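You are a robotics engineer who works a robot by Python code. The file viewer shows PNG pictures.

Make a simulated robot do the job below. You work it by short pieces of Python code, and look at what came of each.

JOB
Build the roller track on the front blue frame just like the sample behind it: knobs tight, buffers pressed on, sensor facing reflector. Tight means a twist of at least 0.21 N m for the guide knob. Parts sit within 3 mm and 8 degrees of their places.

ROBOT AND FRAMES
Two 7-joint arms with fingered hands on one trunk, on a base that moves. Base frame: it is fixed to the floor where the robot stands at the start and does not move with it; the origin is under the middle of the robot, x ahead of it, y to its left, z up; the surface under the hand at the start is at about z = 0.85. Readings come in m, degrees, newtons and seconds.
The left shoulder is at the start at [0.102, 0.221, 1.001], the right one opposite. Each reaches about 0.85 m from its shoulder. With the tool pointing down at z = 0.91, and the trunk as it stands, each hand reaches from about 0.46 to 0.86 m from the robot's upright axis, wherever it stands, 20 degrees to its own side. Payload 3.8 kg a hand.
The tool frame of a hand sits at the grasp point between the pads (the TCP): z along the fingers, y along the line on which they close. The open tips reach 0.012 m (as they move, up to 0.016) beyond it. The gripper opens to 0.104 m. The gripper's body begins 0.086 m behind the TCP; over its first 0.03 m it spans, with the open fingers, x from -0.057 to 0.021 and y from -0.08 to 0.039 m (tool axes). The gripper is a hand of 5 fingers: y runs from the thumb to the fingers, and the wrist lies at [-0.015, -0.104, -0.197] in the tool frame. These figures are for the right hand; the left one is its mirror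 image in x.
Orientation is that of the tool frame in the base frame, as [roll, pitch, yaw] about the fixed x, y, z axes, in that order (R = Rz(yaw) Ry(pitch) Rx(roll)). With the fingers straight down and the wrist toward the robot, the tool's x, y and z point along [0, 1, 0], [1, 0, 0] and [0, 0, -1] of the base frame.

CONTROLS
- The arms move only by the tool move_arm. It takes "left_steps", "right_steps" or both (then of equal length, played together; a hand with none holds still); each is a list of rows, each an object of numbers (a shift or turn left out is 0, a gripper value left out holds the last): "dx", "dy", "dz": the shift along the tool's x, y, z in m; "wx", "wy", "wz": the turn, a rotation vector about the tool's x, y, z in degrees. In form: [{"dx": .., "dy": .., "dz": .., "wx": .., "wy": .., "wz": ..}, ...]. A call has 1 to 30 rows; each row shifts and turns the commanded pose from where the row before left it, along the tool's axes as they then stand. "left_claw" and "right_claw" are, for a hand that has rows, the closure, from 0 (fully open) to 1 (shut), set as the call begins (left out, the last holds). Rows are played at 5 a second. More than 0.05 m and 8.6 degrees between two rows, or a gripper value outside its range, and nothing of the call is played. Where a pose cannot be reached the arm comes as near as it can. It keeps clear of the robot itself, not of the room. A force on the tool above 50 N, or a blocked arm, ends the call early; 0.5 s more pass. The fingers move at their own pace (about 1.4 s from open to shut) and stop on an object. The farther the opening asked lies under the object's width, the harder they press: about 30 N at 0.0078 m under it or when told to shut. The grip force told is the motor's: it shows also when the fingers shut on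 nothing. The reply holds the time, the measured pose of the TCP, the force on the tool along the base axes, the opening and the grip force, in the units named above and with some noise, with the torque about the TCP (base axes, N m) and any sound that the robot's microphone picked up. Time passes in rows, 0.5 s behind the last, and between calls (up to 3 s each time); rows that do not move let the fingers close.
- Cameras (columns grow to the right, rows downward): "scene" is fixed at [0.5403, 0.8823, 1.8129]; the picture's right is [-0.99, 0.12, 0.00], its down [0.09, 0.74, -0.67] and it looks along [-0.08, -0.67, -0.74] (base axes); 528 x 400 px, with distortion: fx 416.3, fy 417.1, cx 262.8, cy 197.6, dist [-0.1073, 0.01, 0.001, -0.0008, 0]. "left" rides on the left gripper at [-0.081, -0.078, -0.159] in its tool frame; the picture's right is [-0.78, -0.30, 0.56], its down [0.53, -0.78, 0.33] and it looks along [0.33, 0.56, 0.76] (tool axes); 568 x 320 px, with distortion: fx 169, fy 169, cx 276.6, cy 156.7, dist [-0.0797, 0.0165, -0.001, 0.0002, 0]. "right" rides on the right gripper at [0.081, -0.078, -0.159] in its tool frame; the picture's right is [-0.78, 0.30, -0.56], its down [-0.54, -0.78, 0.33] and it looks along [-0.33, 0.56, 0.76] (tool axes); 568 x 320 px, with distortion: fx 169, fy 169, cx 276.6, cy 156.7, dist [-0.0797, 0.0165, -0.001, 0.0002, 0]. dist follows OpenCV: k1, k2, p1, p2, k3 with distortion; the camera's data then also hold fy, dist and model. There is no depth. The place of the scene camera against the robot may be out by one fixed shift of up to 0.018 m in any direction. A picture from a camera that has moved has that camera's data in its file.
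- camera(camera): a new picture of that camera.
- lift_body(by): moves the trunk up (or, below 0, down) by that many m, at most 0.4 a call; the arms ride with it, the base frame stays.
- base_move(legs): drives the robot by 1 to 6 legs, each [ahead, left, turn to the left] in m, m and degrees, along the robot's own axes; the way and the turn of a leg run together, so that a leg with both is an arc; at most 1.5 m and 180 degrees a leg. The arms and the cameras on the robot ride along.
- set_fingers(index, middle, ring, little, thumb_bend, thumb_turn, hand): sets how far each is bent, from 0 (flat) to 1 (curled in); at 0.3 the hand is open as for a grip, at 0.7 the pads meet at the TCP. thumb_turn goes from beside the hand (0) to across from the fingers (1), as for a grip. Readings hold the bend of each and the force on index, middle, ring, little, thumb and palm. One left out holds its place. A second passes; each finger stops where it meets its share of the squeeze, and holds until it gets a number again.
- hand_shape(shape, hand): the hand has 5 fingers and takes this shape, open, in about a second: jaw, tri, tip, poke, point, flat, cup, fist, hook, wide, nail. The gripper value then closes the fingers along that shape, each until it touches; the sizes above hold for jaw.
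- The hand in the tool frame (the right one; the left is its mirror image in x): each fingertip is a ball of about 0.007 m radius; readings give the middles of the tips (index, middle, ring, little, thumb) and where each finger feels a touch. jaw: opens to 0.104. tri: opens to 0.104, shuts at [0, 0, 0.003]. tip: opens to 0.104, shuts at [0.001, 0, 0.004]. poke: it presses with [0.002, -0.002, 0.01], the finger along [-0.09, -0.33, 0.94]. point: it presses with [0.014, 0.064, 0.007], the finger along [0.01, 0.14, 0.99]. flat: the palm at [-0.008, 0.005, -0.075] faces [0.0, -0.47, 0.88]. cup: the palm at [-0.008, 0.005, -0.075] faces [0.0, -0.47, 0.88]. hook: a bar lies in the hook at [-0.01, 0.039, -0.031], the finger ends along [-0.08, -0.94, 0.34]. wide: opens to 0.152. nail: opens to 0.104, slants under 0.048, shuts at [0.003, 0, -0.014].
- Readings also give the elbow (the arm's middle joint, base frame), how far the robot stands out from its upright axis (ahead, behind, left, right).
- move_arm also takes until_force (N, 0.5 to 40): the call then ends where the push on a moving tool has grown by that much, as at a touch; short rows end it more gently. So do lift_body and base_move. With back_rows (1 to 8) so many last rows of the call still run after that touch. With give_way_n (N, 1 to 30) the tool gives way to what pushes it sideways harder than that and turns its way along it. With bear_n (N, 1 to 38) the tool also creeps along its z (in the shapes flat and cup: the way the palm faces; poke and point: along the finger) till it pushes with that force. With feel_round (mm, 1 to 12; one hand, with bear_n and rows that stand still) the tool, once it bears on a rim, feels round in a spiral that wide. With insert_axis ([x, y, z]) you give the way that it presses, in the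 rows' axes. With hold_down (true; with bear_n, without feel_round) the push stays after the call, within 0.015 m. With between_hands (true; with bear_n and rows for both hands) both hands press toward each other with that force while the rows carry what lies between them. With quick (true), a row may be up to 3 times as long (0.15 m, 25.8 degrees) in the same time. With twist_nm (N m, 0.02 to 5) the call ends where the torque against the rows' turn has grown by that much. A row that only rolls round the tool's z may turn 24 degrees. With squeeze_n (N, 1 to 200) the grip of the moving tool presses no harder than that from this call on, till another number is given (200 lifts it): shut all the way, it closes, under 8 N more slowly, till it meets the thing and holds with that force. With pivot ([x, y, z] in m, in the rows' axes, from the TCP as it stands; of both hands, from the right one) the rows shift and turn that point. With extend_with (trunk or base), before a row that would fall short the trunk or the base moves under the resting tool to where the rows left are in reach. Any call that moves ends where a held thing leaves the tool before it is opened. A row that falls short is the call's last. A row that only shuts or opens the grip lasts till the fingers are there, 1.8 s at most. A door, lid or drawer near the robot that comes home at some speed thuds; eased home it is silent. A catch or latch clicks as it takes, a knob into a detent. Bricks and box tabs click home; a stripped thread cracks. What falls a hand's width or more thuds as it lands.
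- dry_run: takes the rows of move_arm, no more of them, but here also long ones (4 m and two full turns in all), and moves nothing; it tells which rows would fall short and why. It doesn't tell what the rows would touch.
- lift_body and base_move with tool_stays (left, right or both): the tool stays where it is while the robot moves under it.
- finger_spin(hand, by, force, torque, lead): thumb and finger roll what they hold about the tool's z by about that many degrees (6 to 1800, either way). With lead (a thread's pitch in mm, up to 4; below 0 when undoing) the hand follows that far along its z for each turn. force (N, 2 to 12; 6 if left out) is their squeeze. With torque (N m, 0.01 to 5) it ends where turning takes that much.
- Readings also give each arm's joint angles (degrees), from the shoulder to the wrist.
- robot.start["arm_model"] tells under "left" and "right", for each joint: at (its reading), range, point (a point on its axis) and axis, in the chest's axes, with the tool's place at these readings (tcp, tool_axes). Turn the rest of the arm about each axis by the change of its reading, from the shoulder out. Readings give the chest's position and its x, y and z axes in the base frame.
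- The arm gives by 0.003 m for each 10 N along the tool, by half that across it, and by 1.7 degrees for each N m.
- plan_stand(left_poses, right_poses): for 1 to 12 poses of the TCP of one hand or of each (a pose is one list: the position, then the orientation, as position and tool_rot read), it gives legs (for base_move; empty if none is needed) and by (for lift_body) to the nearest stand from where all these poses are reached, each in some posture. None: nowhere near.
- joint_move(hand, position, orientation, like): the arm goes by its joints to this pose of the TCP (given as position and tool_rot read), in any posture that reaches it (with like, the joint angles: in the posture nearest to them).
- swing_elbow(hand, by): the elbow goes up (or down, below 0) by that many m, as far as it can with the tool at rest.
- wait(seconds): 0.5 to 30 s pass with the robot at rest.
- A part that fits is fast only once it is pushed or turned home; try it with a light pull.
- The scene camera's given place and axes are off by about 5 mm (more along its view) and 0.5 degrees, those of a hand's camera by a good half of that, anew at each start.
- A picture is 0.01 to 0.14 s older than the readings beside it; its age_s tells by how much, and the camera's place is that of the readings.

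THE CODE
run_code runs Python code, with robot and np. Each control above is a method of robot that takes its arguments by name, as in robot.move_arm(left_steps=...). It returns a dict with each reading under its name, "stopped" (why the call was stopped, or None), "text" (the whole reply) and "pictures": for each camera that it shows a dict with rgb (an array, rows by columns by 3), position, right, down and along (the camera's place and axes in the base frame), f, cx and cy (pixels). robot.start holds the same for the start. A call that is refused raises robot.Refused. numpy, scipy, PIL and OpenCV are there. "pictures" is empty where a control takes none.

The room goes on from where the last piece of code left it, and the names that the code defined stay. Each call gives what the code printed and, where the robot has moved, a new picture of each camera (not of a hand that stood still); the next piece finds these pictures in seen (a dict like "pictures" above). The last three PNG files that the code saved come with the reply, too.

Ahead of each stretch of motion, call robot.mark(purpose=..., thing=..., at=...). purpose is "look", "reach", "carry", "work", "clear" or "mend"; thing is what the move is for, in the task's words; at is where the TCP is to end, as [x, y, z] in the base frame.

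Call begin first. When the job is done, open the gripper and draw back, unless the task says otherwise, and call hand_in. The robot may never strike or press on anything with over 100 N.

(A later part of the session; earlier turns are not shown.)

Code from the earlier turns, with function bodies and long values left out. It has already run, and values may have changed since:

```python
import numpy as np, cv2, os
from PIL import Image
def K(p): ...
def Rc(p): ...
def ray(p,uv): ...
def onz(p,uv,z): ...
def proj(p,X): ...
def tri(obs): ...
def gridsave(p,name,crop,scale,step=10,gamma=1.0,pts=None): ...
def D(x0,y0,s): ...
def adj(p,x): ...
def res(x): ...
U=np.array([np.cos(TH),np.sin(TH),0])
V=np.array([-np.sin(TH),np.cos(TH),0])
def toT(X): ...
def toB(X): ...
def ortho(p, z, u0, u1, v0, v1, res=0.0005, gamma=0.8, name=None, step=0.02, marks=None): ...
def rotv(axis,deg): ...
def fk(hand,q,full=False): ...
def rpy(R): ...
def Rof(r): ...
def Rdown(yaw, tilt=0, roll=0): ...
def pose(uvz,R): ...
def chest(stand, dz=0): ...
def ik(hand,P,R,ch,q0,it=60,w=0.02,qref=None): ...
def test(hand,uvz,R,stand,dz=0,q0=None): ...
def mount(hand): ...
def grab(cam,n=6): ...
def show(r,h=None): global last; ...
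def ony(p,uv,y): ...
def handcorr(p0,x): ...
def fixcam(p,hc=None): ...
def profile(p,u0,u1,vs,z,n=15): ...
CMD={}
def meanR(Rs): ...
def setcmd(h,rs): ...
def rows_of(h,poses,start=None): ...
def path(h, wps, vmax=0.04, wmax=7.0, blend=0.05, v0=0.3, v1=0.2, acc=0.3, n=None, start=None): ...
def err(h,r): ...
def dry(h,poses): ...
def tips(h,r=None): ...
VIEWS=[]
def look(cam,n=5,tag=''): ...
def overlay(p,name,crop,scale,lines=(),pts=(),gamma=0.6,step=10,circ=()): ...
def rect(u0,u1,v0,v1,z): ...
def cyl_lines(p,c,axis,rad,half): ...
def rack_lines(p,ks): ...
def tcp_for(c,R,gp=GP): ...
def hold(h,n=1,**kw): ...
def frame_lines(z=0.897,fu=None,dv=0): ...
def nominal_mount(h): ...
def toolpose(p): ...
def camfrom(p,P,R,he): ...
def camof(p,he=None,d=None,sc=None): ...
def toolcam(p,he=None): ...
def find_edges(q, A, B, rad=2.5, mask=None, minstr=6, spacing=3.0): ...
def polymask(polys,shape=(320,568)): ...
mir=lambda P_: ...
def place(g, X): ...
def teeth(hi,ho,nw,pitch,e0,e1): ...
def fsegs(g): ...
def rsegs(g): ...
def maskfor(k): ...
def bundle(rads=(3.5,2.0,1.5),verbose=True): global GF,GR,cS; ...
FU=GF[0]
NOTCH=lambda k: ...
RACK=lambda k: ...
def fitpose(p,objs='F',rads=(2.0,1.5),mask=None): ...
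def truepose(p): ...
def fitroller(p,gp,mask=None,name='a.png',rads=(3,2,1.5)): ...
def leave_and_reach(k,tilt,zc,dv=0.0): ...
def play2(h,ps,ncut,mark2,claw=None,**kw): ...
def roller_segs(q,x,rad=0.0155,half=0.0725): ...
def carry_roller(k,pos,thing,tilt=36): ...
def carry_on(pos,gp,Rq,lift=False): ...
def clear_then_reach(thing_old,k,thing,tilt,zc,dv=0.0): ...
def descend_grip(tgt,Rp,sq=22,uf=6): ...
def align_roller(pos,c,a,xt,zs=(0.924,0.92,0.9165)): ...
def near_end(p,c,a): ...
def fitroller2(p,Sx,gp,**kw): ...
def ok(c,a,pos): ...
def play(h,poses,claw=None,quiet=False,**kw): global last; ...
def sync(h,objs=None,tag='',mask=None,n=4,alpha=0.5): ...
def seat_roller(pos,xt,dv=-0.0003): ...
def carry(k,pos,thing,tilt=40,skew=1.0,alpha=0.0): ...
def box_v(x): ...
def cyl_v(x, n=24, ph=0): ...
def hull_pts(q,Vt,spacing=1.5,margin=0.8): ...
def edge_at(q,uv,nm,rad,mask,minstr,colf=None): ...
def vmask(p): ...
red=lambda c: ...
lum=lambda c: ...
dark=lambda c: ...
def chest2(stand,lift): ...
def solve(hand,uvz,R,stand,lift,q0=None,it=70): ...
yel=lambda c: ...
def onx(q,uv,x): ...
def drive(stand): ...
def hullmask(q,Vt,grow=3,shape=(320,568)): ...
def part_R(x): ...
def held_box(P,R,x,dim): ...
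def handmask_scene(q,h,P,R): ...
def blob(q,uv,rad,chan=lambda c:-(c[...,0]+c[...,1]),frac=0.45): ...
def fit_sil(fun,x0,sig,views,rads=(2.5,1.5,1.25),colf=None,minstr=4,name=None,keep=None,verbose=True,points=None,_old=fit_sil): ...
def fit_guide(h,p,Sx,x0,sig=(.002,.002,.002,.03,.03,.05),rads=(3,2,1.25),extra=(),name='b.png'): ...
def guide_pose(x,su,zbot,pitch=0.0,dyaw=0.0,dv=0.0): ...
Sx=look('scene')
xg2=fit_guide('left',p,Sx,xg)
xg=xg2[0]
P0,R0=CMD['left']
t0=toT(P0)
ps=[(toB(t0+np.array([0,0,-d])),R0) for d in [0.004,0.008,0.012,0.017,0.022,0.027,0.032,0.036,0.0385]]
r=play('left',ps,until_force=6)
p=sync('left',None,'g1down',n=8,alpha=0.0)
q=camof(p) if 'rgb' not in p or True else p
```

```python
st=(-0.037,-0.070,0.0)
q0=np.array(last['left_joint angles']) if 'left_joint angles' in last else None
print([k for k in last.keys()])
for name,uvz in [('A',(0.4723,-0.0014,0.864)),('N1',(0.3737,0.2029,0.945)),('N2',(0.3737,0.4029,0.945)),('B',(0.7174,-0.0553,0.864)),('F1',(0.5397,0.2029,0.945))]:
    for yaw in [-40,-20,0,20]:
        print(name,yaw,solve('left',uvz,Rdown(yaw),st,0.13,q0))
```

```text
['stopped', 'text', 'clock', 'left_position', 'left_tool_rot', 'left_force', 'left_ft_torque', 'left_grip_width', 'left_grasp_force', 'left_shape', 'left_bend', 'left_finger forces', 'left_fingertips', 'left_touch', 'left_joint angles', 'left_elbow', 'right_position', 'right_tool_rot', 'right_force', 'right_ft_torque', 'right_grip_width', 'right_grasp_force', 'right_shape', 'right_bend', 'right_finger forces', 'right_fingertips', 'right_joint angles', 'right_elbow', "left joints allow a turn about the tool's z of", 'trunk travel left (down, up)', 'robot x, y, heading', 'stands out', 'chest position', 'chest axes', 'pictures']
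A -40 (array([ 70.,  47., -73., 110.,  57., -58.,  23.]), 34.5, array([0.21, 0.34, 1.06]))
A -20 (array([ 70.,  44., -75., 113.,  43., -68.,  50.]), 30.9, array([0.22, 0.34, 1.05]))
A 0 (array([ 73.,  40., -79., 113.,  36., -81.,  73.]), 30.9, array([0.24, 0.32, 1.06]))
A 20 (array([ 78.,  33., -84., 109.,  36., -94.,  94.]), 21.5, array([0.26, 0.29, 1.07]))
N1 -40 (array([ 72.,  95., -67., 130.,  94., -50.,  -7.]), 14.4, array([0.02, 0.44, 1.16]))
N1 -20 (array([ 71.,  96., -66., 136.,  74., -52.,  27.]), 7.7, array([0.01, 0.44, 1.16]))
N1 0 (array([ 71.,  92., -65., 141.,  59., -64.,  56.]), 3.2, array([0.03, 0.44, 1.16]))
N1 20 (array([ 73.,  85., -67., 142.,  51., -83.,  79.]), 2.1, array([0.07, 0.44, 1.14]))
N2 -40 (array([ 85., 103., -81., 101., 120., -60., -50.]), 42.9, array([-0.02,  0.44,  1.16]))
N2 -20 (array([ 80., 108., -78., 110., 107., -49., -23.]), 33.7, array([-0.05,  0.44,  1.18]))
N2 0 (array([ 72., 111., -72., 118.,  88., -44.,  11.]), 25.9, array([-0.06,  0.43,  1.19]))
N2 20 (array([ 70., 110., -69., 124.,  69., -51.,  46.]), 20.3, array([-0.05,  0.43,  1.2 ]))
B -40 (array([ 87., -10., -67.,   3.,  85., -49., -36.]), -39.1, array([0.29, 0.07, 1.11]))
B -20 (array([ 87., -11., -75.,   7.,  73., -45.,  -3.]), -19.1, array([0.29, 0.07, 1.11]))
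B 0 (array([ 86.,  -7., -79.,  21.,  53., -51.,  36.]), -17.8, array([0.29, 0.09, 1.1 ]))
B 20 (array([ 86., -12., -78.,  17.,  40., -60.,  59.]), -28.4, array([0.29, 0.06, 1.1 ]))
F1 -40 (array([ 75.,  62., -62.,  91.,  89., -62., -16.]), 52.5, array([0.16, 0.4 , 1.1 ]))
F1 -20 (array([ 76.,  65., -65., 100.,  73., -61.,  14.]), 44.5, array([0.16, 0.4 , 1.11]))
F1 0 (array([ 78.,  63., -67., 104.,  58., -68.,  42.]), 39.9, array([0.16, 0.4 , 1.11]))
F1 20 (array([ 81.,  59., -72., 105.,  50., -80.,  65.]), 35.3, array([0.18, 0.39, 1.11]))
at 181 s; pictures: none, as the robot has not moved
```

```python
P0,R0=CMD['left']; t0=toT(P0)
r=play('left',[(toB(t0+np.array([0,0,-0.0015])),R0)],until_force=3)
robot.mark(purpose='clear',thing='guide rail 1',at=[float(a) for a in toB(t0+np.array([0,0,0.05]))])
P0,R0=CMD['left']; t0=toT(P0)
r=play('left',[(toB(t0+np.array([0,0,0.0005])),R0),(toB(t0+np.array([0,0,0.001])),R0)],claw=0.76)
KA=np.array([0.4723,-0.0014,0.8675])
robot.mark(purpose='reach',thing='guide knob A',at=[float(a) for a in toB(np.array([KA[0],KA[1],0.864]))])
ps=path('left',[((t0[0],t0[1],0.975),None),((KA[0]-0.005,KA[1]+0.03,0.965),Rdown(-5)),((KA[0],KA[1],0.915),Rdown(-5))],blend=0.04)
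print(len(ps)); dry('left',ps)
r=play('left',ps)
r=robot.hand_shape(shape='tip',hand='left'); last=r; show(r,'left'); print(r['left_fingertips'], r['left_bend'])
p=sync('left',None,'kA',n=8,alpha=0.6)
```

```text
t 181.6 stopped: None
left uvz [0.3734 0.3023 0.9198] F [-0.3 -1.   0.6] T [0.   0.   0.02] w 0.0077 gf 25.4 ff [13.7, 7.6, 3.2, 0.1, 25.6, 0.1] q [73.9, 106.0, -75.5, 129.3, 75.9, -44.8, 24.8] elb [-0.03   0.439  1.177]
 rows 1 err mm [-0.8  0.3  2. ] deg [-0.    0.16 -0.01]
left_touch: [[-0.0066, 0.0077, 0.0036], [0.0111, 0.0063, 0.0037], [0.027, 0.0053, 0.0004], -, [0.0003, -0.0078, 0.0032]]
t 183.0 stopped: None
left uvz [0.3724 0.3021 0.9201] F [ 0.7  0.  -0.3] T [0. 0. 0.] w 0.0231 gf 0.0 ff [0.0, 0.1, 0.0, 0.1, 0.0, 0.1] q [73.9, 106.0, -75.6, 129.3, 75.9, -44.7, 24.9] elb [-0.03   0.439  1.177]
 rows 2 err mm [-1.8  0.1  1.3] deg [-0.    0.16 -0.01]
13
t 186.0 stopped: None
left uvz [ 0.4707 -0.001   0.9148] F [-0.2 -0.9  0.2] T [-0.   -0.01  0.  ] w 0.0231 gf 0.1 ff [0.1, 0.0, 0.0, 0.0, 0.1, 0.1] q [79.1, 42.1, -76.4, 116.3, 43.5, -82.1, 67.6] elb [0.238 0.323 1.08 ]
 rows 13 err mm [-1.6  0.4 -0.2] deg [ 0.17 -0.32  0.2 ]
t 186.9 stopped: None
left uvz [ 0.4706 -0.0007  0.9152] F [0.2 0.7 0. ] T [ 0.01 -0.01 -0.04] w 0.099 gf 0.0 ff [0.0, 0.1, 0.0, 0.0, 0.0, 0.0] q [79.1, 42.2, -76.4, 116.4, 43.5, -82.1, 67.6] elb [0.239 0.322 1.08 ]
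[[-0.0001, 0.0583, 0.0026], [0.0095, -0.0053, -0.0441], [0.0249, -0.0074, -0.0523], [0.036, -0.0093, -0.0575], [-0.0002, -0.0592, 0.0024]] [0.3, 0.91, 0.94, 0.94, 0.33, 0.98]
 true-cmd mm [-1.3  0.5  1.2] deg [ 0.16 -0.36  0.18]
at 187 s; pictures: scene, left
```

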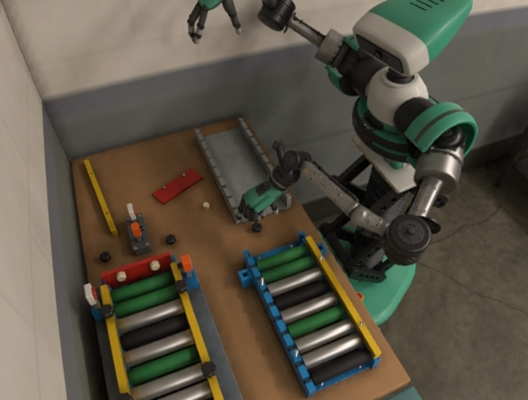

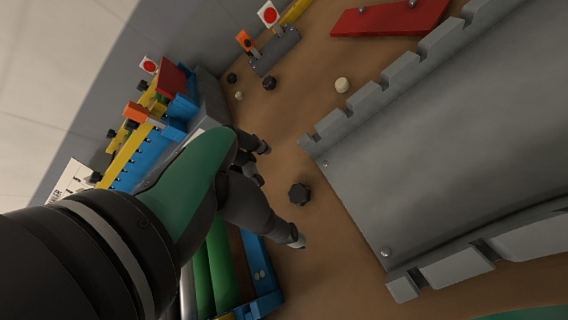

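```python
q=camof(p)
overlay(q,'a.png',(280,175,320,215),26,gamma=0.4,step=5)
ortho(q,0.8675,0.44,0.505,-0.035,0.03,res=0.0001,gamma=0.4,name='b.png',step=0.005)
ortho(q,0.899,0.44,0.58,-0.10,0.04,res=0.0002,gamma=0.7,name='c.png',step=0.01)
```

```text
at 187 s; pictures: a.png, b.png, c.png
```

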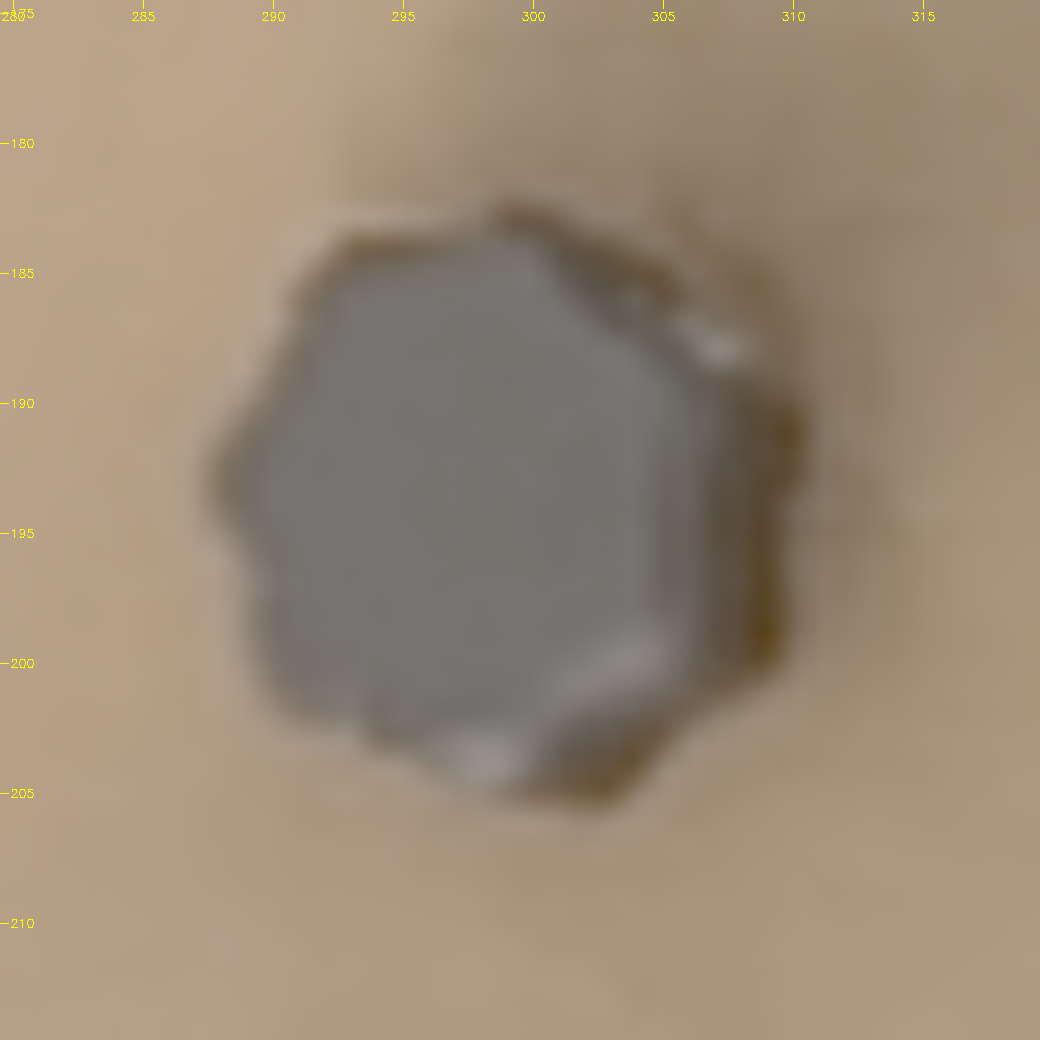

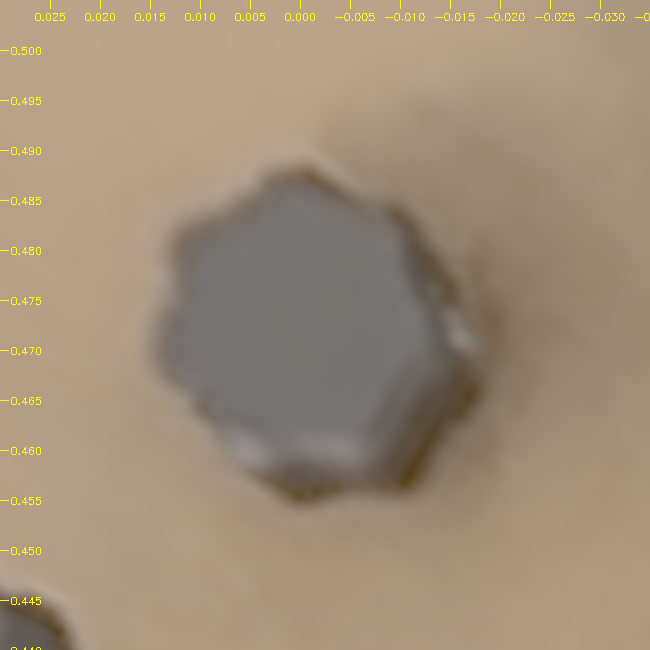

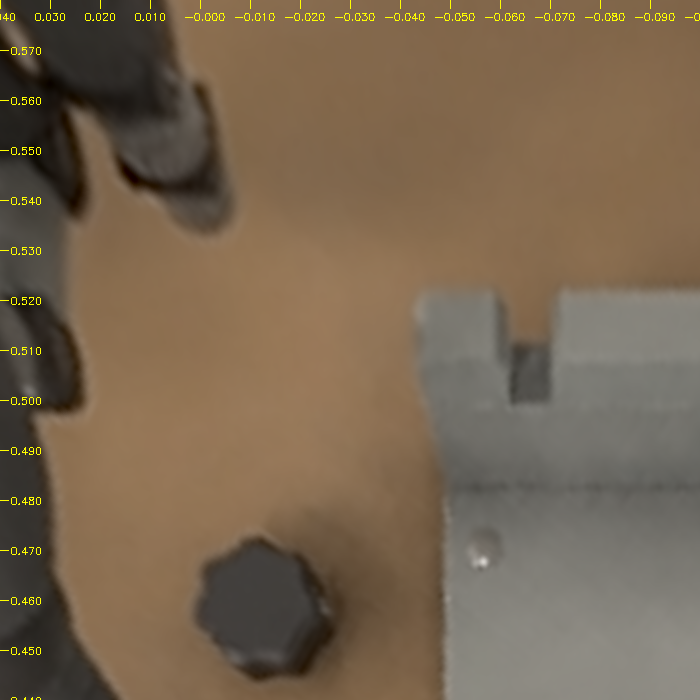

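```python
import cv2
from scipy.optimize import least_squares, minimize
from scipy import ndimage as ndi
from scipy.spatial.transform import Rotation as Rot
print(np.array(proj(q,toB(np.array([0.473,0,0.8675])))))
def star_ring(ph,ro,ri,n=56):
    th=np.arange(n)*2*np.pi/n
    rr=(ro+ri)/2+(ro-ri)/2*np.cos(7*th)
    return np.c_[rr*np.cos(th+ph),rr*np.sin(th+ph)]
def prism_polys(C,M,ring,z0,z1):
    # C base point (base frame), M 3x3 axes; ring nx2 ; returns bottom,top
    a=C+np.c_[ring,np.full(len(ring),z0)]@M.T; b=C+np.c_[ring,np.full(len(ring),z1)]@M.T
    return a,b
def projN(q,X):
    X=np.atleast_2d(X); d=X-np.array(q['position'])
    x=d@np.array(q['right']); y=d@np.array(q['down']); z=d@np.array(q['along'])
    x=x/z; y=y/z; k1,k2,p1,p2,k3=q['dist']; r2=x*x+y*y; f=1+k1*r2+k2*r2*r2+k3*r2**3
    xd=x*f+2*p1*x*y+p2*(r2+2*x*x); yd=y*f+p1*(r2+2*y*y)+2*p2*x*y
    return np.c_[q['f']*xd+q['cx'],q['fy']*yd+q['cy']]
print(projN(q,toB(np.array([0.473,0,0.8675]))))
def render(q,prisms,box,ss=8):
    x0,y0,x1,y1=box
    m=np.zeros(((y1-y0)*ss,(x1-x0)*ss),np.uint8)
    for a,b in prisms:
        A=((projN(q,a)-[x0,y0]+0.5)*ss-0.5); B=((projN(q,b)-[x0,y0]+0.5)*ss-0.5)
        A=np.round(A*16).astype(np.int32); B=np.round(B*16).astype(np.int32)
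        cv2.fillPoly(m,[A],255,cv2.LINE_8,4); cv2.fillPoly(m,[B],255,cv2.LINE_8,4)
        n=len(A)
        for i in range(n):
            j=(i+1)%n
            cv2.fillConvexPoly(m,np.array([A[i],A[j],B[j],B[i]]),255,cv2.LINE_8,4)
    return m
KD=dict(ro=0.0148,ri=0.0128,H=0.018,hub=0.0045,rh=0.007)
TM=np.c_[U,V,[0,0,1]]
def knob_prisms(C,M,ph,kd=None):
    kd=kd or KD
    th=np.arange(16)*np.pi/8
    return [prism_polys(C,M,star_ring(ph,kd['ro'],kd['ri']),kd['hub'],kd['H']),prism_polys(C,M,kd['rh']*np.c_[np.cos(th),np.sin(th)],0,kd['hub'])]
def outline(q,prisms,box,name,scale=20,gamma=0.45):
    x0,y0,x1,y1=box
    im=q['f32'][y0:y1,x0:x1] if 'f32' in q else q['rgb'][y0:y1,x0:x1].astype(np.float32)
    im=np.clip(im/255.0,0,1)**gamma
    im=cv2.resize((im*255).astype(np.uint8),None,fx=scale,fy=scale,interpolation=cv2.INTER_CUBIC)
    m=render(q,prisms,box,scale)
    cs,_=cv2.findContours(m,cv2.RETR_LIST,cv2.CHAIN_APPROX_NONE)
    cv2.drawContours(im,cs,-1,(255,0,255),1)
    a,b=prisms[0]
    B=np.round(((projN(q,b)-[x0,y0]+0.5)*scale-0.5)).astype(np.int32); cv2.polylines(im,[B],True,(0,255,255),1)
    if name: Image.fromarray(im).save(name)
    return im
print(q['f32'].max())
outline(q,knob_prisms(toB(np.array([0.473,-0.0003,0.8495])),TM,0.0),(280,175,320,215),'a.png')
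print([(i,v['cam'],v.get('tag')) for i,v in enumerate(VIEWS)][-40:] if isinstance(VIEWS,list) else list(VIEWS.keys()))
```

```text
[[297.114  193.2714]]
[[297.114  193.2714]]
251.5
[(40, 'left', 'grip1'), (41, 'left', 'hover4'), (42, 'scene', ''), (43, 'left', 'seat4'), (44, 'scene', ''), (45, 'left', 'hoverR5'), (46, 'left', 'grip5'), (47, 'left', 'hover3'), (48, 'scene', ''), (49, 'left', 'seat3'), (50, 'scene', ''), (51, 'left', 'hoverR4'), (52, 'left', 'grip4'), (53, 'left', 'hover2'), (54, 'scene', ''), (55, 'left', 'seat2'), (56, 'scene', ''), (57, 'left', 'hoverR3'), (58, 'left', 'grip3'), (59, 'left', 'hover1'), (60, 'scene', ''), (61, 'left', 'seat1'), (62, 'scene', ''), (63, 'left', 'seat1b'), (64, 'scene', ''), (65, 'left', 'seat1c'), (66, 'scene', ''), (67, 'left', 'hoverGd1'), (68, 'scene', 'S_rollers'), (69, 'left', 'dragG1'), (70, 'scene', ''), (71, 'left', 'gripG1'), (72, 'scene', ''), (73, 'left', 'afterdrive'), (74, 'scene', ''), (75, 'right', 'R_afterdrive'), (76, 'left', 'g1hover'), (77, 'scene', ''), (78, 'left', 'g1down'), (79, 'left', 'kA')]
at 187 s; pictures: a.png
```

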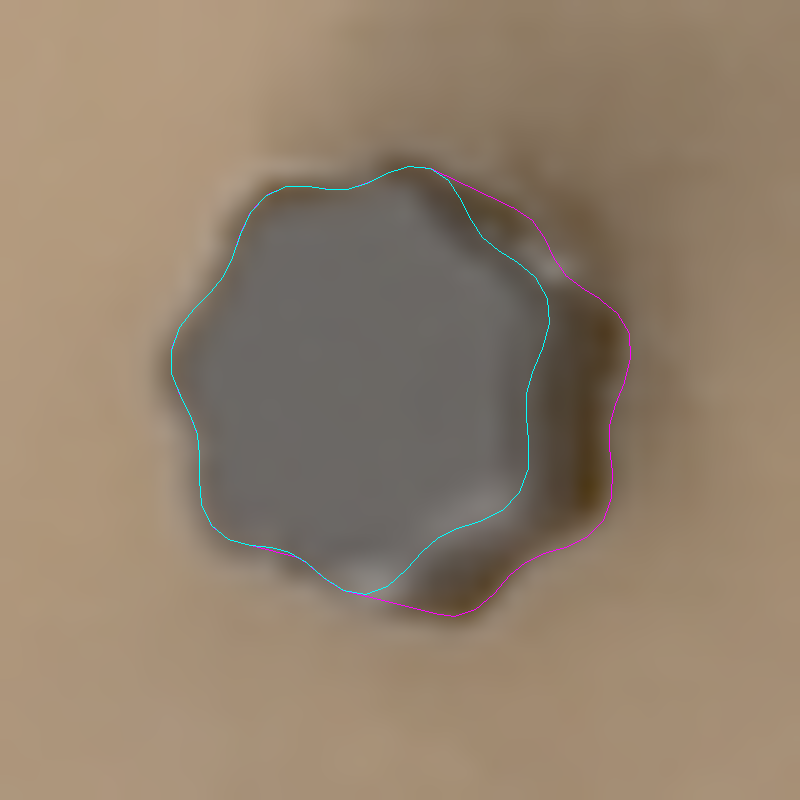

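```python
KA=np.array([0.473,-0.0003,0.8495])
Rk=Rdown(0)
Pg=tcp_for(np.array([KA[0],KA[1],0.8612]),Rk,np.array([-0.0005,-0.0005,0.004]))
print(Pg)
Pg=np.array(Pg)
ps=path('left',[(Pg+[0,0,0.02],Rk),(Pg,Rk)],vmax=0.012,blend=0.01)
print(len(ps))
r=play('left',ps,claw=0.58)
print(r['left_fingertips'])
p=sync('left',None,'kAg',n=8,alpha=0.0)
q=camof(p)
outline(q,knob_prisms(toB(KA),TM,0.0),(255,145,325,225),'a.png',scale=14)
Pt,Rt=truepose(p)
print('knob in tool',Rt.T@(toB(KA+[0,0,0.0115])-Pt))
```

```text
[0.4735 0.0002 0.8652]
7
t 188.8 stopped: None
left uvz [ 0.4738 -0.0017  0.8645] F [-0.1  1.  -0.9] T [ 0.02 -0.01  0.03] w 0.0446 gf 0.1 ff [0.1, 0.0, 0.0, 0.0, 0.0, 0.0] q [75.1, 40.6, -80.5, 113.6, 36.6, -80.2, 73.6] elb [0.238 0.315 1.062]
 rows 7 err mm [ 0.3 -1.9 -0.7] deg [-0.  -0.  -0.4]
[[-0.0001, 0.0283, 0.0036], [0.0082, -0.0046, -0.0469], [0.0251, -0.0073, -0.0555], [0.0365, -0.0078, -0.063], [0.0011, -0.0306, 0.0031]]
 true-cmd mm [ 0.2 -0.9 -0.6] deg [ 0.09 -0.04 -0.44]
knob in tool [ 0.0004 -0.0007  0.0036]
at 189 s; pictures: scene, left, a.png
```

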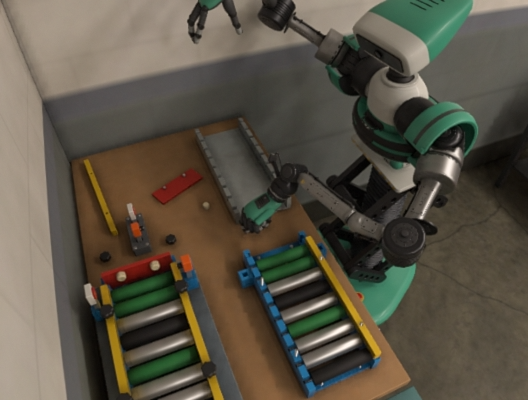

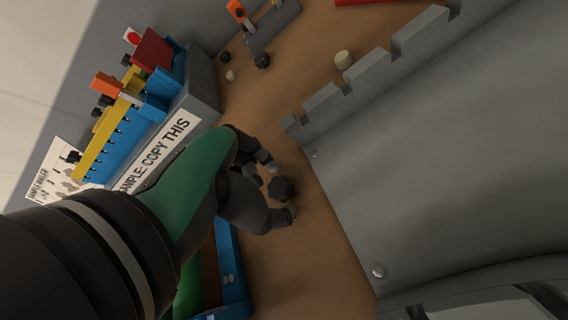

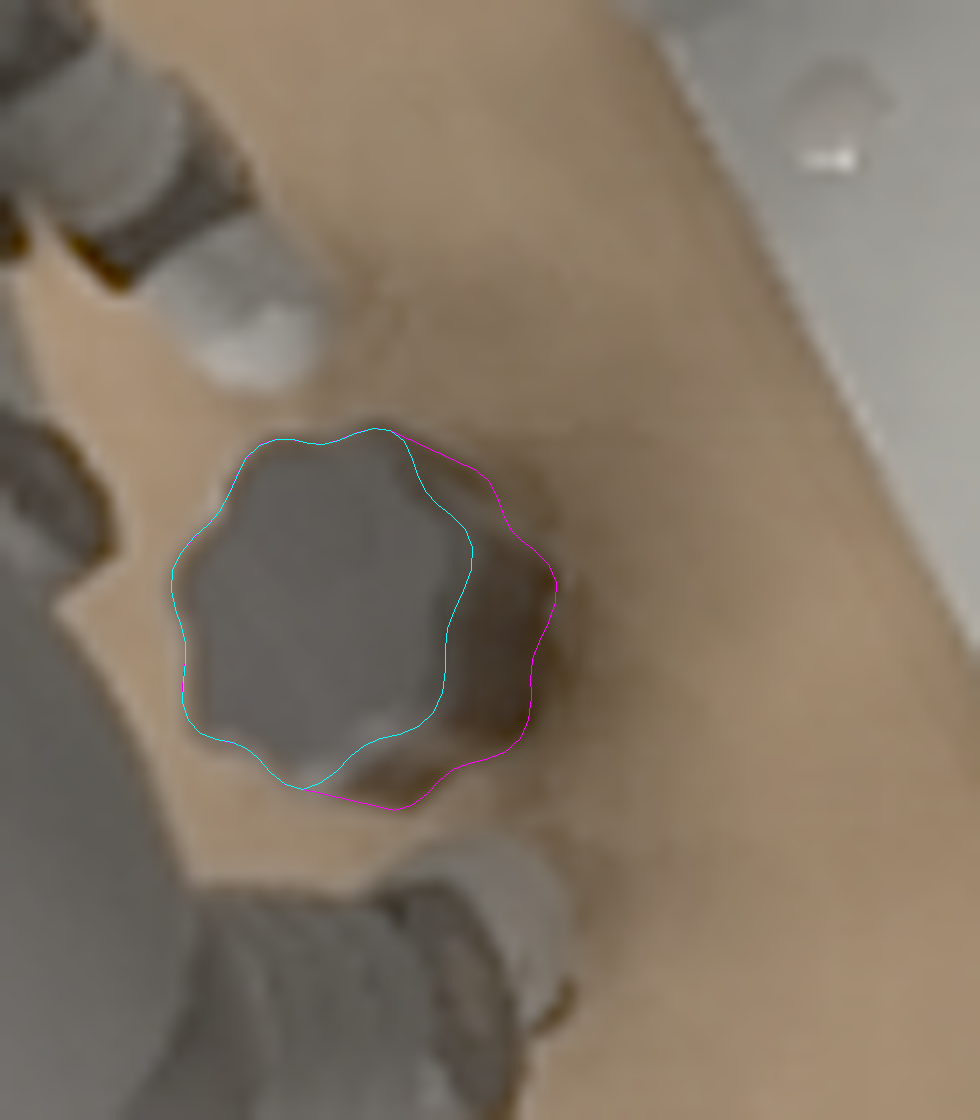

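```python
r=hold('left',1,claw=1.0,squeeze_n=8)
print(r['left_fingertips'])
N1=np.array([FU-0.083,0.2029,0.931]); N2=np.array([FU-0.083,0.4029,0.931]); F1=np.array([FU+0.083,0.2029,0.931]); F2=np.array([FU+0.083,0.4029,0.931])
robot.mark(purpose='carry',thing='guide knob A',at=[float(a) for a in toB(N1+[0,0,0.0155])])
t0=toT(CMD['left'][0])
ps=path('left',[(t0+[0,0,0.03],None)],vmax=0.012,v1=0.9)
r=play('left',ps)
print(r['left_fingertips'])
p=sync('left',None,'kAl',n=8,alpha=0.0)
q=camof(p); Pt,Rt=truepose(p)
xk=np.array([0.0004,-0.0007,0.0151])
def knob_in_hand(Pt,Rt,x):
    # x: bottom centre in tool (3), tilt rotvec about tool x,y (2), phase
    M=Rt@Rot.from_rotvec([x[3],x[4],0]).as_matrix()@np.array([[0,1,0],[1,0,0],[0,0,-1.]])
    return Pt+Rt@np.array(x[:3]),M
x0=[0.0004,-0.0007,0.0151,0,0,0]
C,M=knob_in_hand(Pt,Rt,x0)
outline(q,knob_prisms(C,M,0.0),(255,150,315,220),'a.png',scale=16)
```

```text
t 190.5 stopped: None
left uvz [ 0.4738 -0.0017  0.8647] F [-0.7  0.2  0.3] T [0.   0.   0.01] w 0.0289 gf 8.2 ff [6.4, 0.1, 0.1, 0.0, 6.6, 0.0] q [75.1, 40.6, -80.4, 113.6, 36.6, -80.2, 73.6] elb [0.238 0.315 1.062]
 rows 1 err mm [ 0.3 -1.9 -0.5] deg [-0.  -0.  -0.4]
left_mean force: [-0.01, 0.09, 0.1] |left_touch: [[0.0, 0.0159, 0.0023], -, -, -, [-0.0016, -0.0158, 0.002]] |right_mean force: [0.01, -0.23, 0.17]
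[[-0.0007, 0.0194, 0.003], [0.0088, -0.0039, -0.0518], [0.0244, -0.0079, -0.0597], [0.0363, -0.0072, -0.0657], [0.0001, -0.0193, 0.0019]]
t 191.9 stopped: None
left uvz [0.4744 0.0008 0.8958] F [ 0.4 -0.2 -0.1] T [ 0.01  0.03 -0.02] w 0.0268 gf 8.0 ff [6.4, 0.0, 0.0, 0.1, 6.4, 0.0] q [77.2, 40.9, -77.9, 115.0, 39.9, -83.1, 72.2] elb [0.237 0.318 1.072]
 rows 4 err mm [0.9 0.6 0.6] deg [-0.  -0.1 -0.4]
left_touch: [[0.0002, 0.0153, 0.0031], -, -, -, [-0.0001, -0.0153, 0.0018]]
[[-0.0007, 0.0194, 0.0039], [0.0092, -0.0025, -0.0592], [0.0241, -0.0051, -0.065], [0.0375, -0.006, -0.0703], [-0.0001, -0.0204, 0.003]]
 true-cmd mm [0.8 0.4 0.8] deg [ 0.08 -0.19 -0.42]
at 192 s; pictures: scene, left, a.png
```

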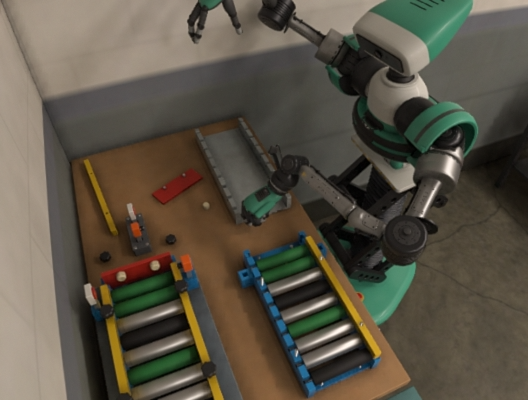

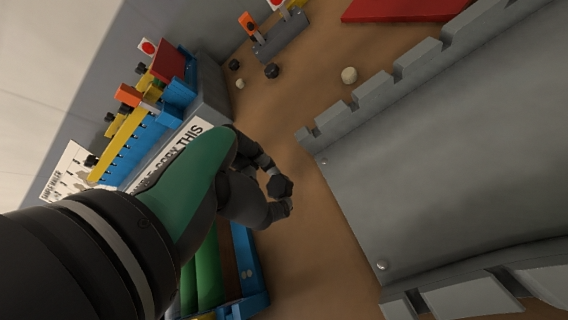

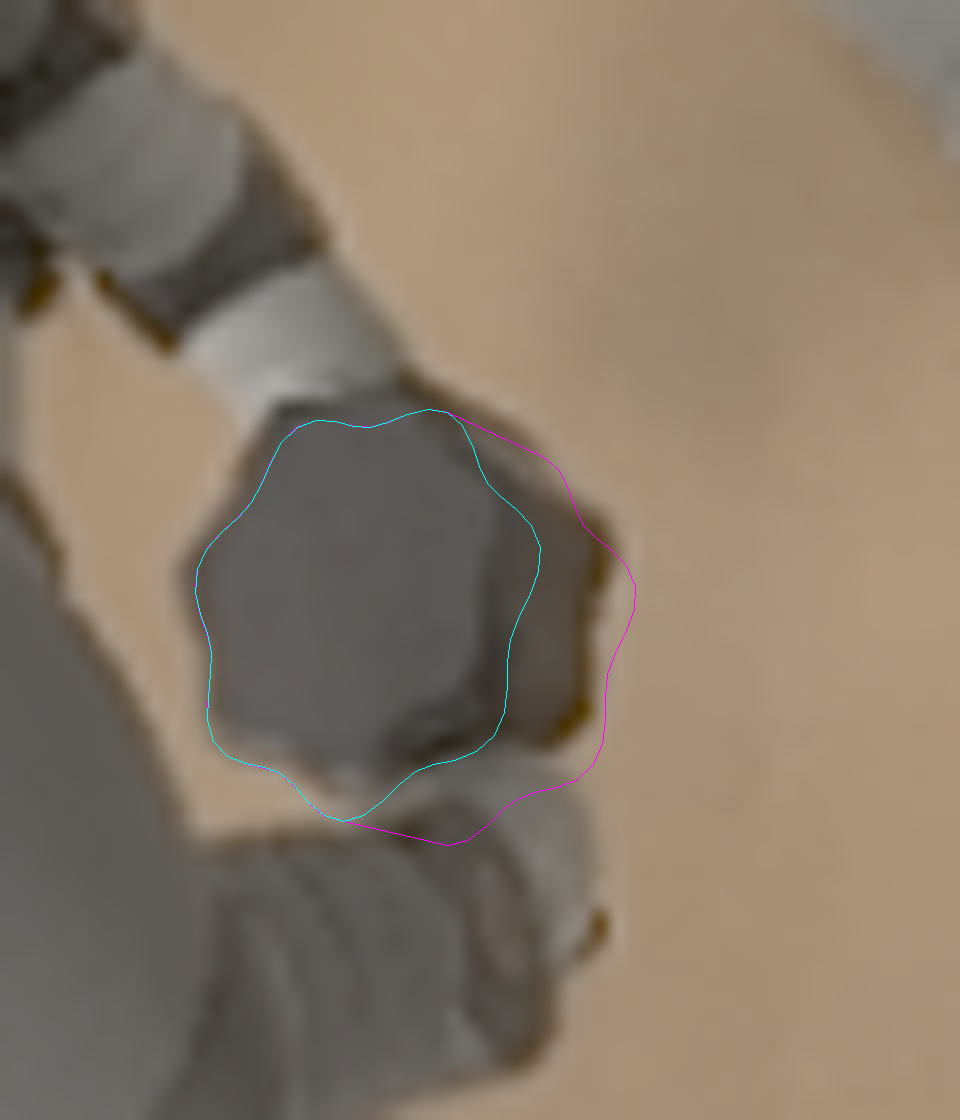

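```python
def lumimg(q):
    im=q['f32'] if 'f32' in q else q['rgb'].astype(np.float32)
    return im@np.array([0.3,0.59,0.11],np.float32)
def fit_prisms(fun,x0,sig,views,rads=(2.5,1.5,1.2),sign=1,minstr=12,excl=None,chan=lumimg,name=None,scale=16,esd=0.3,verbose=True,nprism=1):
    """fun(x,q)->prisms. sign=+1: object darker than outside. excl: dict index->list of polygons(px)"""
    x=np.array(x0,float); x0=np.array(x0,float); sig=np.array(sig,float)
    L=[chan(q) for q in views]
    for rad in rads:
        obs=[]
        for vi,q in enumerate(views):
            pr=fun(x,q); allp=np.vstack([projN(q,np.vstack(ab)) for ab in pr])
            box=(int(allp[:,0].min())-4,int(allp[:,1].min())-4,int(allp[:,0].max())+5,int(allp[:,1].max())+5)
            m=render(q,pr,box,8); dt=cv2.distanceTransform(m,cv2.DIST_L2,3)/8
            for pi in range(nprism):
              for ri in (0,1):
                A=projN(q,pr[pi][ri]); T=np.roll(A,-1,0)-np.roll(A,1,0); Nn=np.c_[T[:,1],-T[:,0]]; Nn/=np.linalg.norm(Nn,axis=1)[:,None]+1e-9
                if np.mean(np.sum(Nn*(A-A.mean(0)),1))<0: Nn=-Nn
                for i in range(len(A)):
                    g=lambda P_:dt[int(round((P_[1]-box[1]+0.5)*8-0.5)),int(round((P_[0]-box[0]+0.5)*8-0.5))]
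                    if g(A[i])>0.3 or g(A[i]+0.6*Nn[i])>0 : continue
                    if excl and vi in excl and any(cv2.pointPolygonTest(np.array(pl,np.float32),(float(A[i,0]),float(A[i,1])),False)>=0 for pl in excl[vi]): continue
                    s=np.arange(-rad-0.5,rad+0.51,0.1); Pp=A[i]+s[:,None]*Nn[i]
                    v=ndi.map_coordinates(L[vi],[Pp[:,1],Pp[:,0]],order=3,mode='nearest',prefilter=False)
                    d=sign*(v[10:]-v[:-10]); k=int(np.argmax(d))
                    if d[k]<minstr or k==0 or k==len(d)-1: continue
                    obs.append((vi,pi,ri,i,A[i]+s[5+k]*Nn[i],Nn[i]))
        def res(z):
            xx=x0+z[:-1]*sig; out=[]; PR={}
            for vi,q in enumerate(views):
                pr=fun(xx,q)
                for pi in range(nprism):
                    for ri in (0,1): PR[vi,pi,ri]=projN(q,pr[pi][ri])
            out=[((PR[vi,pi,ri][i]-e)@n+z[-1]*0.15)/esd*0.6 for vi,pi,ri,i,e,n in obs]
            return np.r_[out,z]
        s=least_squares(res,np.r_[(x-x0)/sig,0],loss='soft_l1'); x=x0+s.x[:-1]*sig
    cov=np.linalg.inv(s.jac.T@s.jac); sd=np.sqrt(np.diag(cov))[:-1]*sig
    if verbose: print(' n',len(obs),'rms px',round(float(np.sqrt(np.mean(s.fun[:len(obs)]**2))*esd/0.6),2),'x',np.round(x,4),'sd',np.round(sd,4),'grow',round(s.x[-1]*0.15,2))
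    if name:
        ims=[]
        for vi,q in enumerate(views):
            pr=fun(x,q); allp=np.vstack([projN(q,np.vstack(ab)) for ab in pr]); c=allp.mean(0); R_=int(max(np.ptp(allp[:,0]),np.ptp(allp[:,1]))*0.5+8)
            box=(max(0,int(c[0])-R_),max(0,int(c[1])-R_),min(q['rgb'].shape[1],int(c[0])+R_),min(q['rgb'].shape[0],int(c[1])+R_)); sc=max(2,int(640/(2*R_)))
            im=outline(q,pr,box,None,sc)
            for o in obs:
                if o[0]==vi: cv2.circle(im,tuple(np.round((o[4]-box[:2]+0.5)*sc-0.5).astype(int).tolist()),2,(0,255,0),-1)
            can=np.zeros((660,660,3),np.uint8); can[:im.shape[0],:im.shape[1]]=im[:660,:660]; ims.append(can)
        Image.fromarray(np.hstack(ims)).save(name)
    return x
KD.update(ro=0.015,ri=0.013)
# dims from the table views
qa=camof(VIEWS[79]); qb=camof([v for v in VIEWS if v.get('tag')=='kAg'][-1])
f=lambda x,q: knob_prisms(toB(np.array([x[0],x[1],0.8495])),TM,x[2],dict(ro=x[3],ri=x[4],H=x[5],hub=x[6],rh=0.007))
xd=fit_prisms(f,[0.473,-0.0003,0,0.015,0.013,0.018,0.0045],[0.002,0.002,0.1,0.001,0.001,0.001,0.001],[qa,qb],name='a.png')
def knob_hand_fun(x,q):
    Pt,Rt=q['tp']; C,M=knob_in_hand(Pt,Rt,x); return knob_prisms(C,M,x[5])
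q['tp']=(Pt,Rt)
xk=fit_prisms(knob_hand_fun,[0.0,0.0,0.0145,0,0,0.05],[0.001,0.001,0.0015,0.06,0.1,0.2],[q],excl={0:[[(277,197),(292,196),(295,205),(275,205)]]},name='b.png')
```

```text
n 84 rms px 0.19 x [0.474  0.0006 0.0568 0.0155 0.0138 0.0155 0.0042] sd [0.0004 0.0004 0.0228 0.0003 0.0003 0.0009 0.0009] grow 0.08
 n 49 rms px 0.25 x [-0.0002  0.0007  0.014   0.0371 -0.054   0.1133] sd [0.0006 0.0007 0.001  0.0365 0.0324 0.029 ] grow 0.03
at 192 s; pictures: a.png, b.png
```

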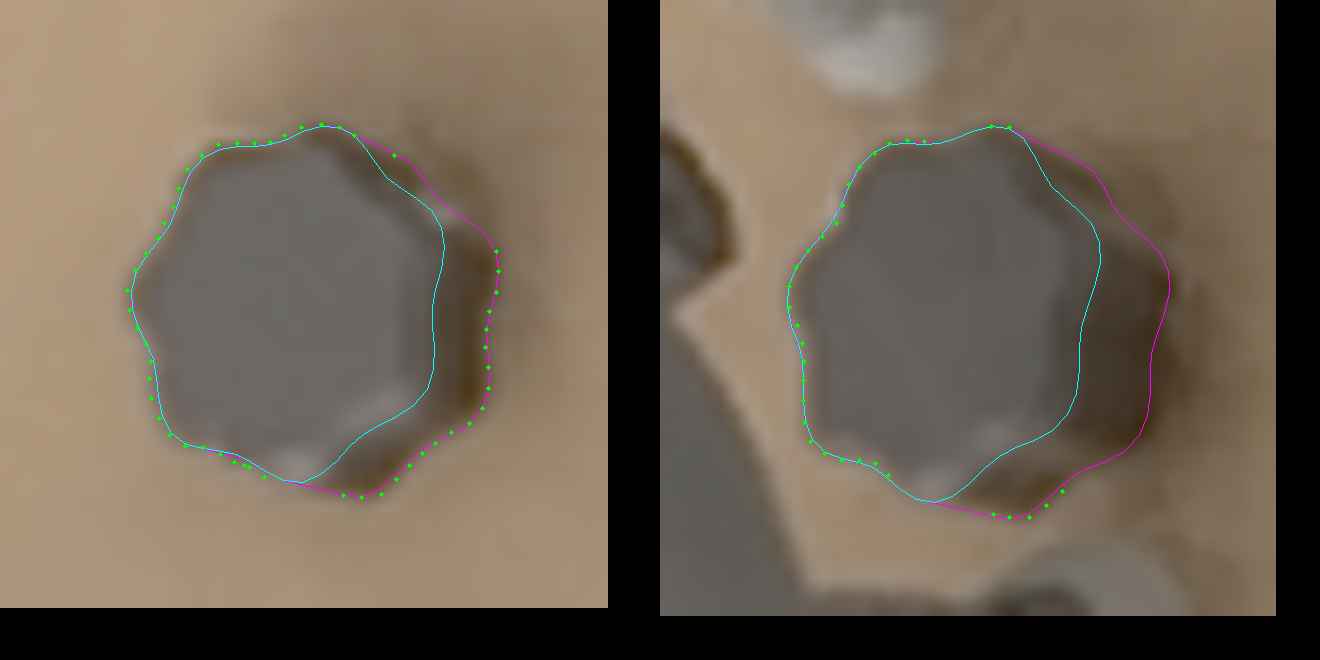

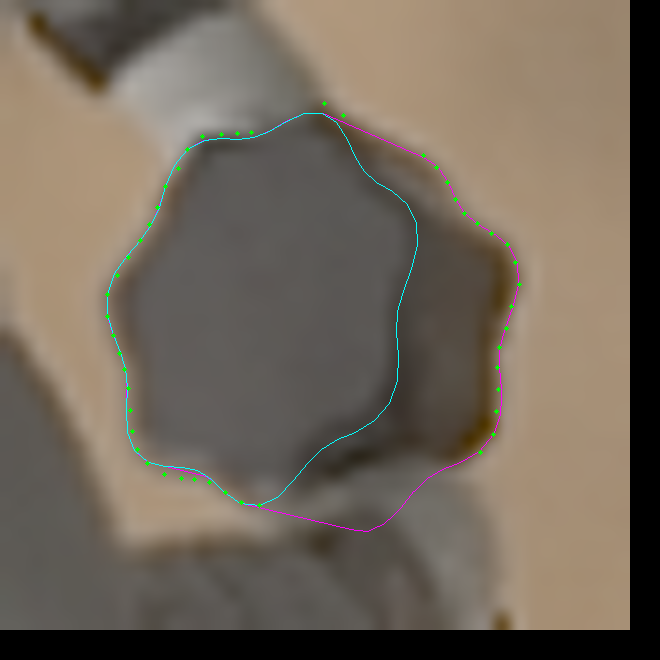

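```python
f=lambda x,q: knob_prisms(toB(np.array([x[0],x[1],0.8495])),TM,x[2],dict(ro=x[3],ri=x[4],H=x[5],hub=x[6],rh=0.007))
xd=fit_prisms(f,[0.473,-0.0003,0,0.015,0.013,0.0165,0.0042],[0.002,0.002,0.1,0.001,0.001,0.0003,0.0005],[qa,qb])
KD.update(ro=xd[3],ri=xd[4],H=xd[5],hub=xd[6])
xk=fit_prisms(knob_hand_fun,[0.0,0.0,0.0145,0,0,0.05],[0.001,0.001,0.0015,0.06,0.1,0.2],[q],excl={0:[[(277,197),(292,196),(295,205),(275,205)]]},name='b.png')
def knob_tcp(x,stud,R,gap):
    return np.array(stud)+[0,0,gap]-toT(R@np.array(x[:3]))+toT(np.zeros(3))
Rn=Rdown(-30)
Pn=knob_tcp(xk,N1,Rn,0.006); print(Pn, toT(np.zeros(3)))
t0=toT(CMD['left'][0])
ps=path('left',[(t0+[0,0.01,0.065],None),(Pn+[0.01,-0.02,0.025],Rn),(Pn,Rn)],blend=0.03,v0=0.5,v1=0.12)
print(len(ps),[np.round(toT(a),3) for a,b in ps]); dry('left',ps)
```

```text
n 86 rms px 0.21 x [0.4737 0.0004 0.0596 0.0154 0.0136 0.0162 0.0043] sd [0.0002 0.0002 0.0225 0.0003 0.0003 0.0004 0.0005] grow 0.05
 n 49 rms px 0.16 x [ 0.0004  0.001   0.0133  0.0259 -0.0148  0.1192] sd [0.0006 0.0007 0.0012 0.0383 0.0308 0.0298] grow -0.04
[0.3727 0.203  0.9503] [0. 0. 0.]
10 [array([0.473, 0.003, 0.914]), array([0.473, 0.009, 0.943]), array([0.46 , 0.036, 0.962]), array([0.443, 0.069, 0.965]), array([0.425, 0.102, 0.968]), array([0.407, 0.136, 0.971]), array([0.39 , 0.169, 0.973]), array([0.379, 0.191, 0.965]), array([0.374, 0.2  , 0.954]), array([0.373, 0.203, 0.95 ])]
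at 192 s; pictures: scene, b.png
```

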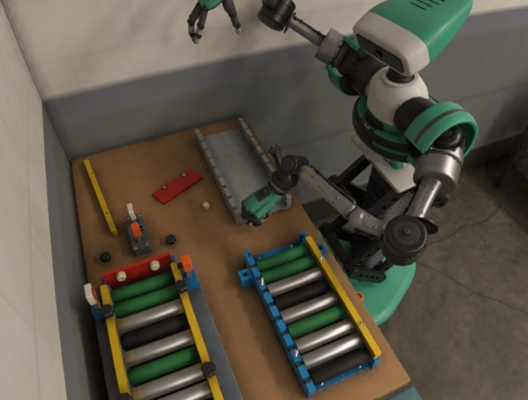

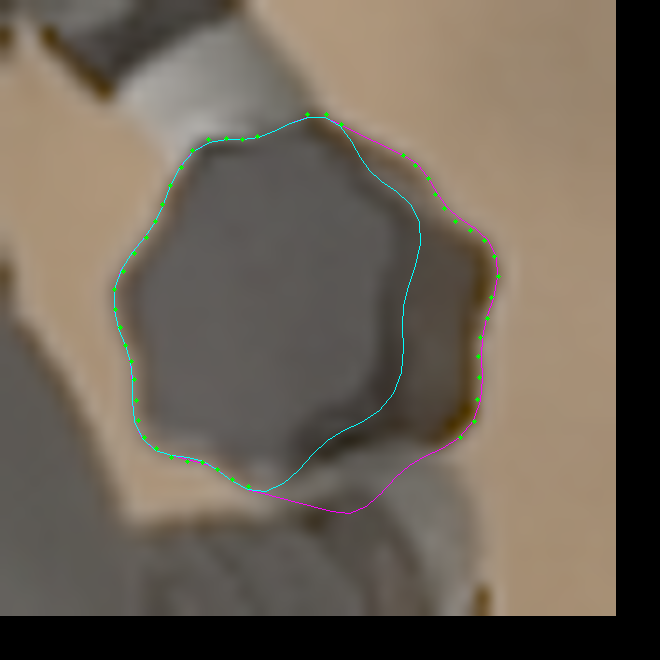

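```python
Pn=knob_tcp(xk,N1,Rn,0.024)
ps=path('left',[(t0+[0,0.01,0.07],None),(Pn+[0.004,-0.01,0.008],Rn),(Pn,Rn)],blend=0.03,v0=0.5,v1=0.15)
r=play('left',ps)
p=sync('left',None,'kAh',n=8,alpha=0.0)
q=camof(p); q['tp']=truepose(p)
xk2=fit_prisms(knob_hand_fun,xk,[0.001,0.001,0.001,0.04,0.06,0.1],[q],excl={0:[[(277,197),(292,196),(295,205),(275,205)]]},name='b.png')
pts=projN(q,np.array([toB(N1),toB(N1-[0,0,0.0094])])); print(pts)
overlay(q,'a.png',(270,170,320,215),22,pts=[toB(N1),toB(N1-[0,0,0.0094])],gamma=0.8,step=5)
```

```text
t 194.1 stopped: None
left uvz [0.3726 0.2028 0.9689] F [-0.1 -0.6 -0.2] T [-0.03 -0.01  0.01] w 0.0267 gf 7.9 ff [6.4, 0.0, 0.0, 0.1, 6.4, 0.0] q [73.5, 96.8, -64.0, 133.2, 88.1, -53.0, 8.8] elb [0.011 0.444 1.165]
 rows 10 err mm [-0.1 -0.3  0.6] deg [ 0.01  0.22 -0.2 ]
left_touch: [[0.0005, 0.0154, 0.0026], -, -, -, [-0.0001, -0.0142, 0.0023]]
 true-cmd mm [ 0.   0.  -0.2] deg [ 0.04  0.18 -0.22]
 n 39 rms px 0.21 x [0.0008 0.0011 0.0134 0.0253 0.0189 0.1376] sd [0.0005 0.0005 0.0008 0.0306 0.0338 0.0299] grow -0.12
[[293.4703 192.0051]
 [296.7792 193.1593]]
at 194 s; pictures: scene, left, b.png, a.png
```

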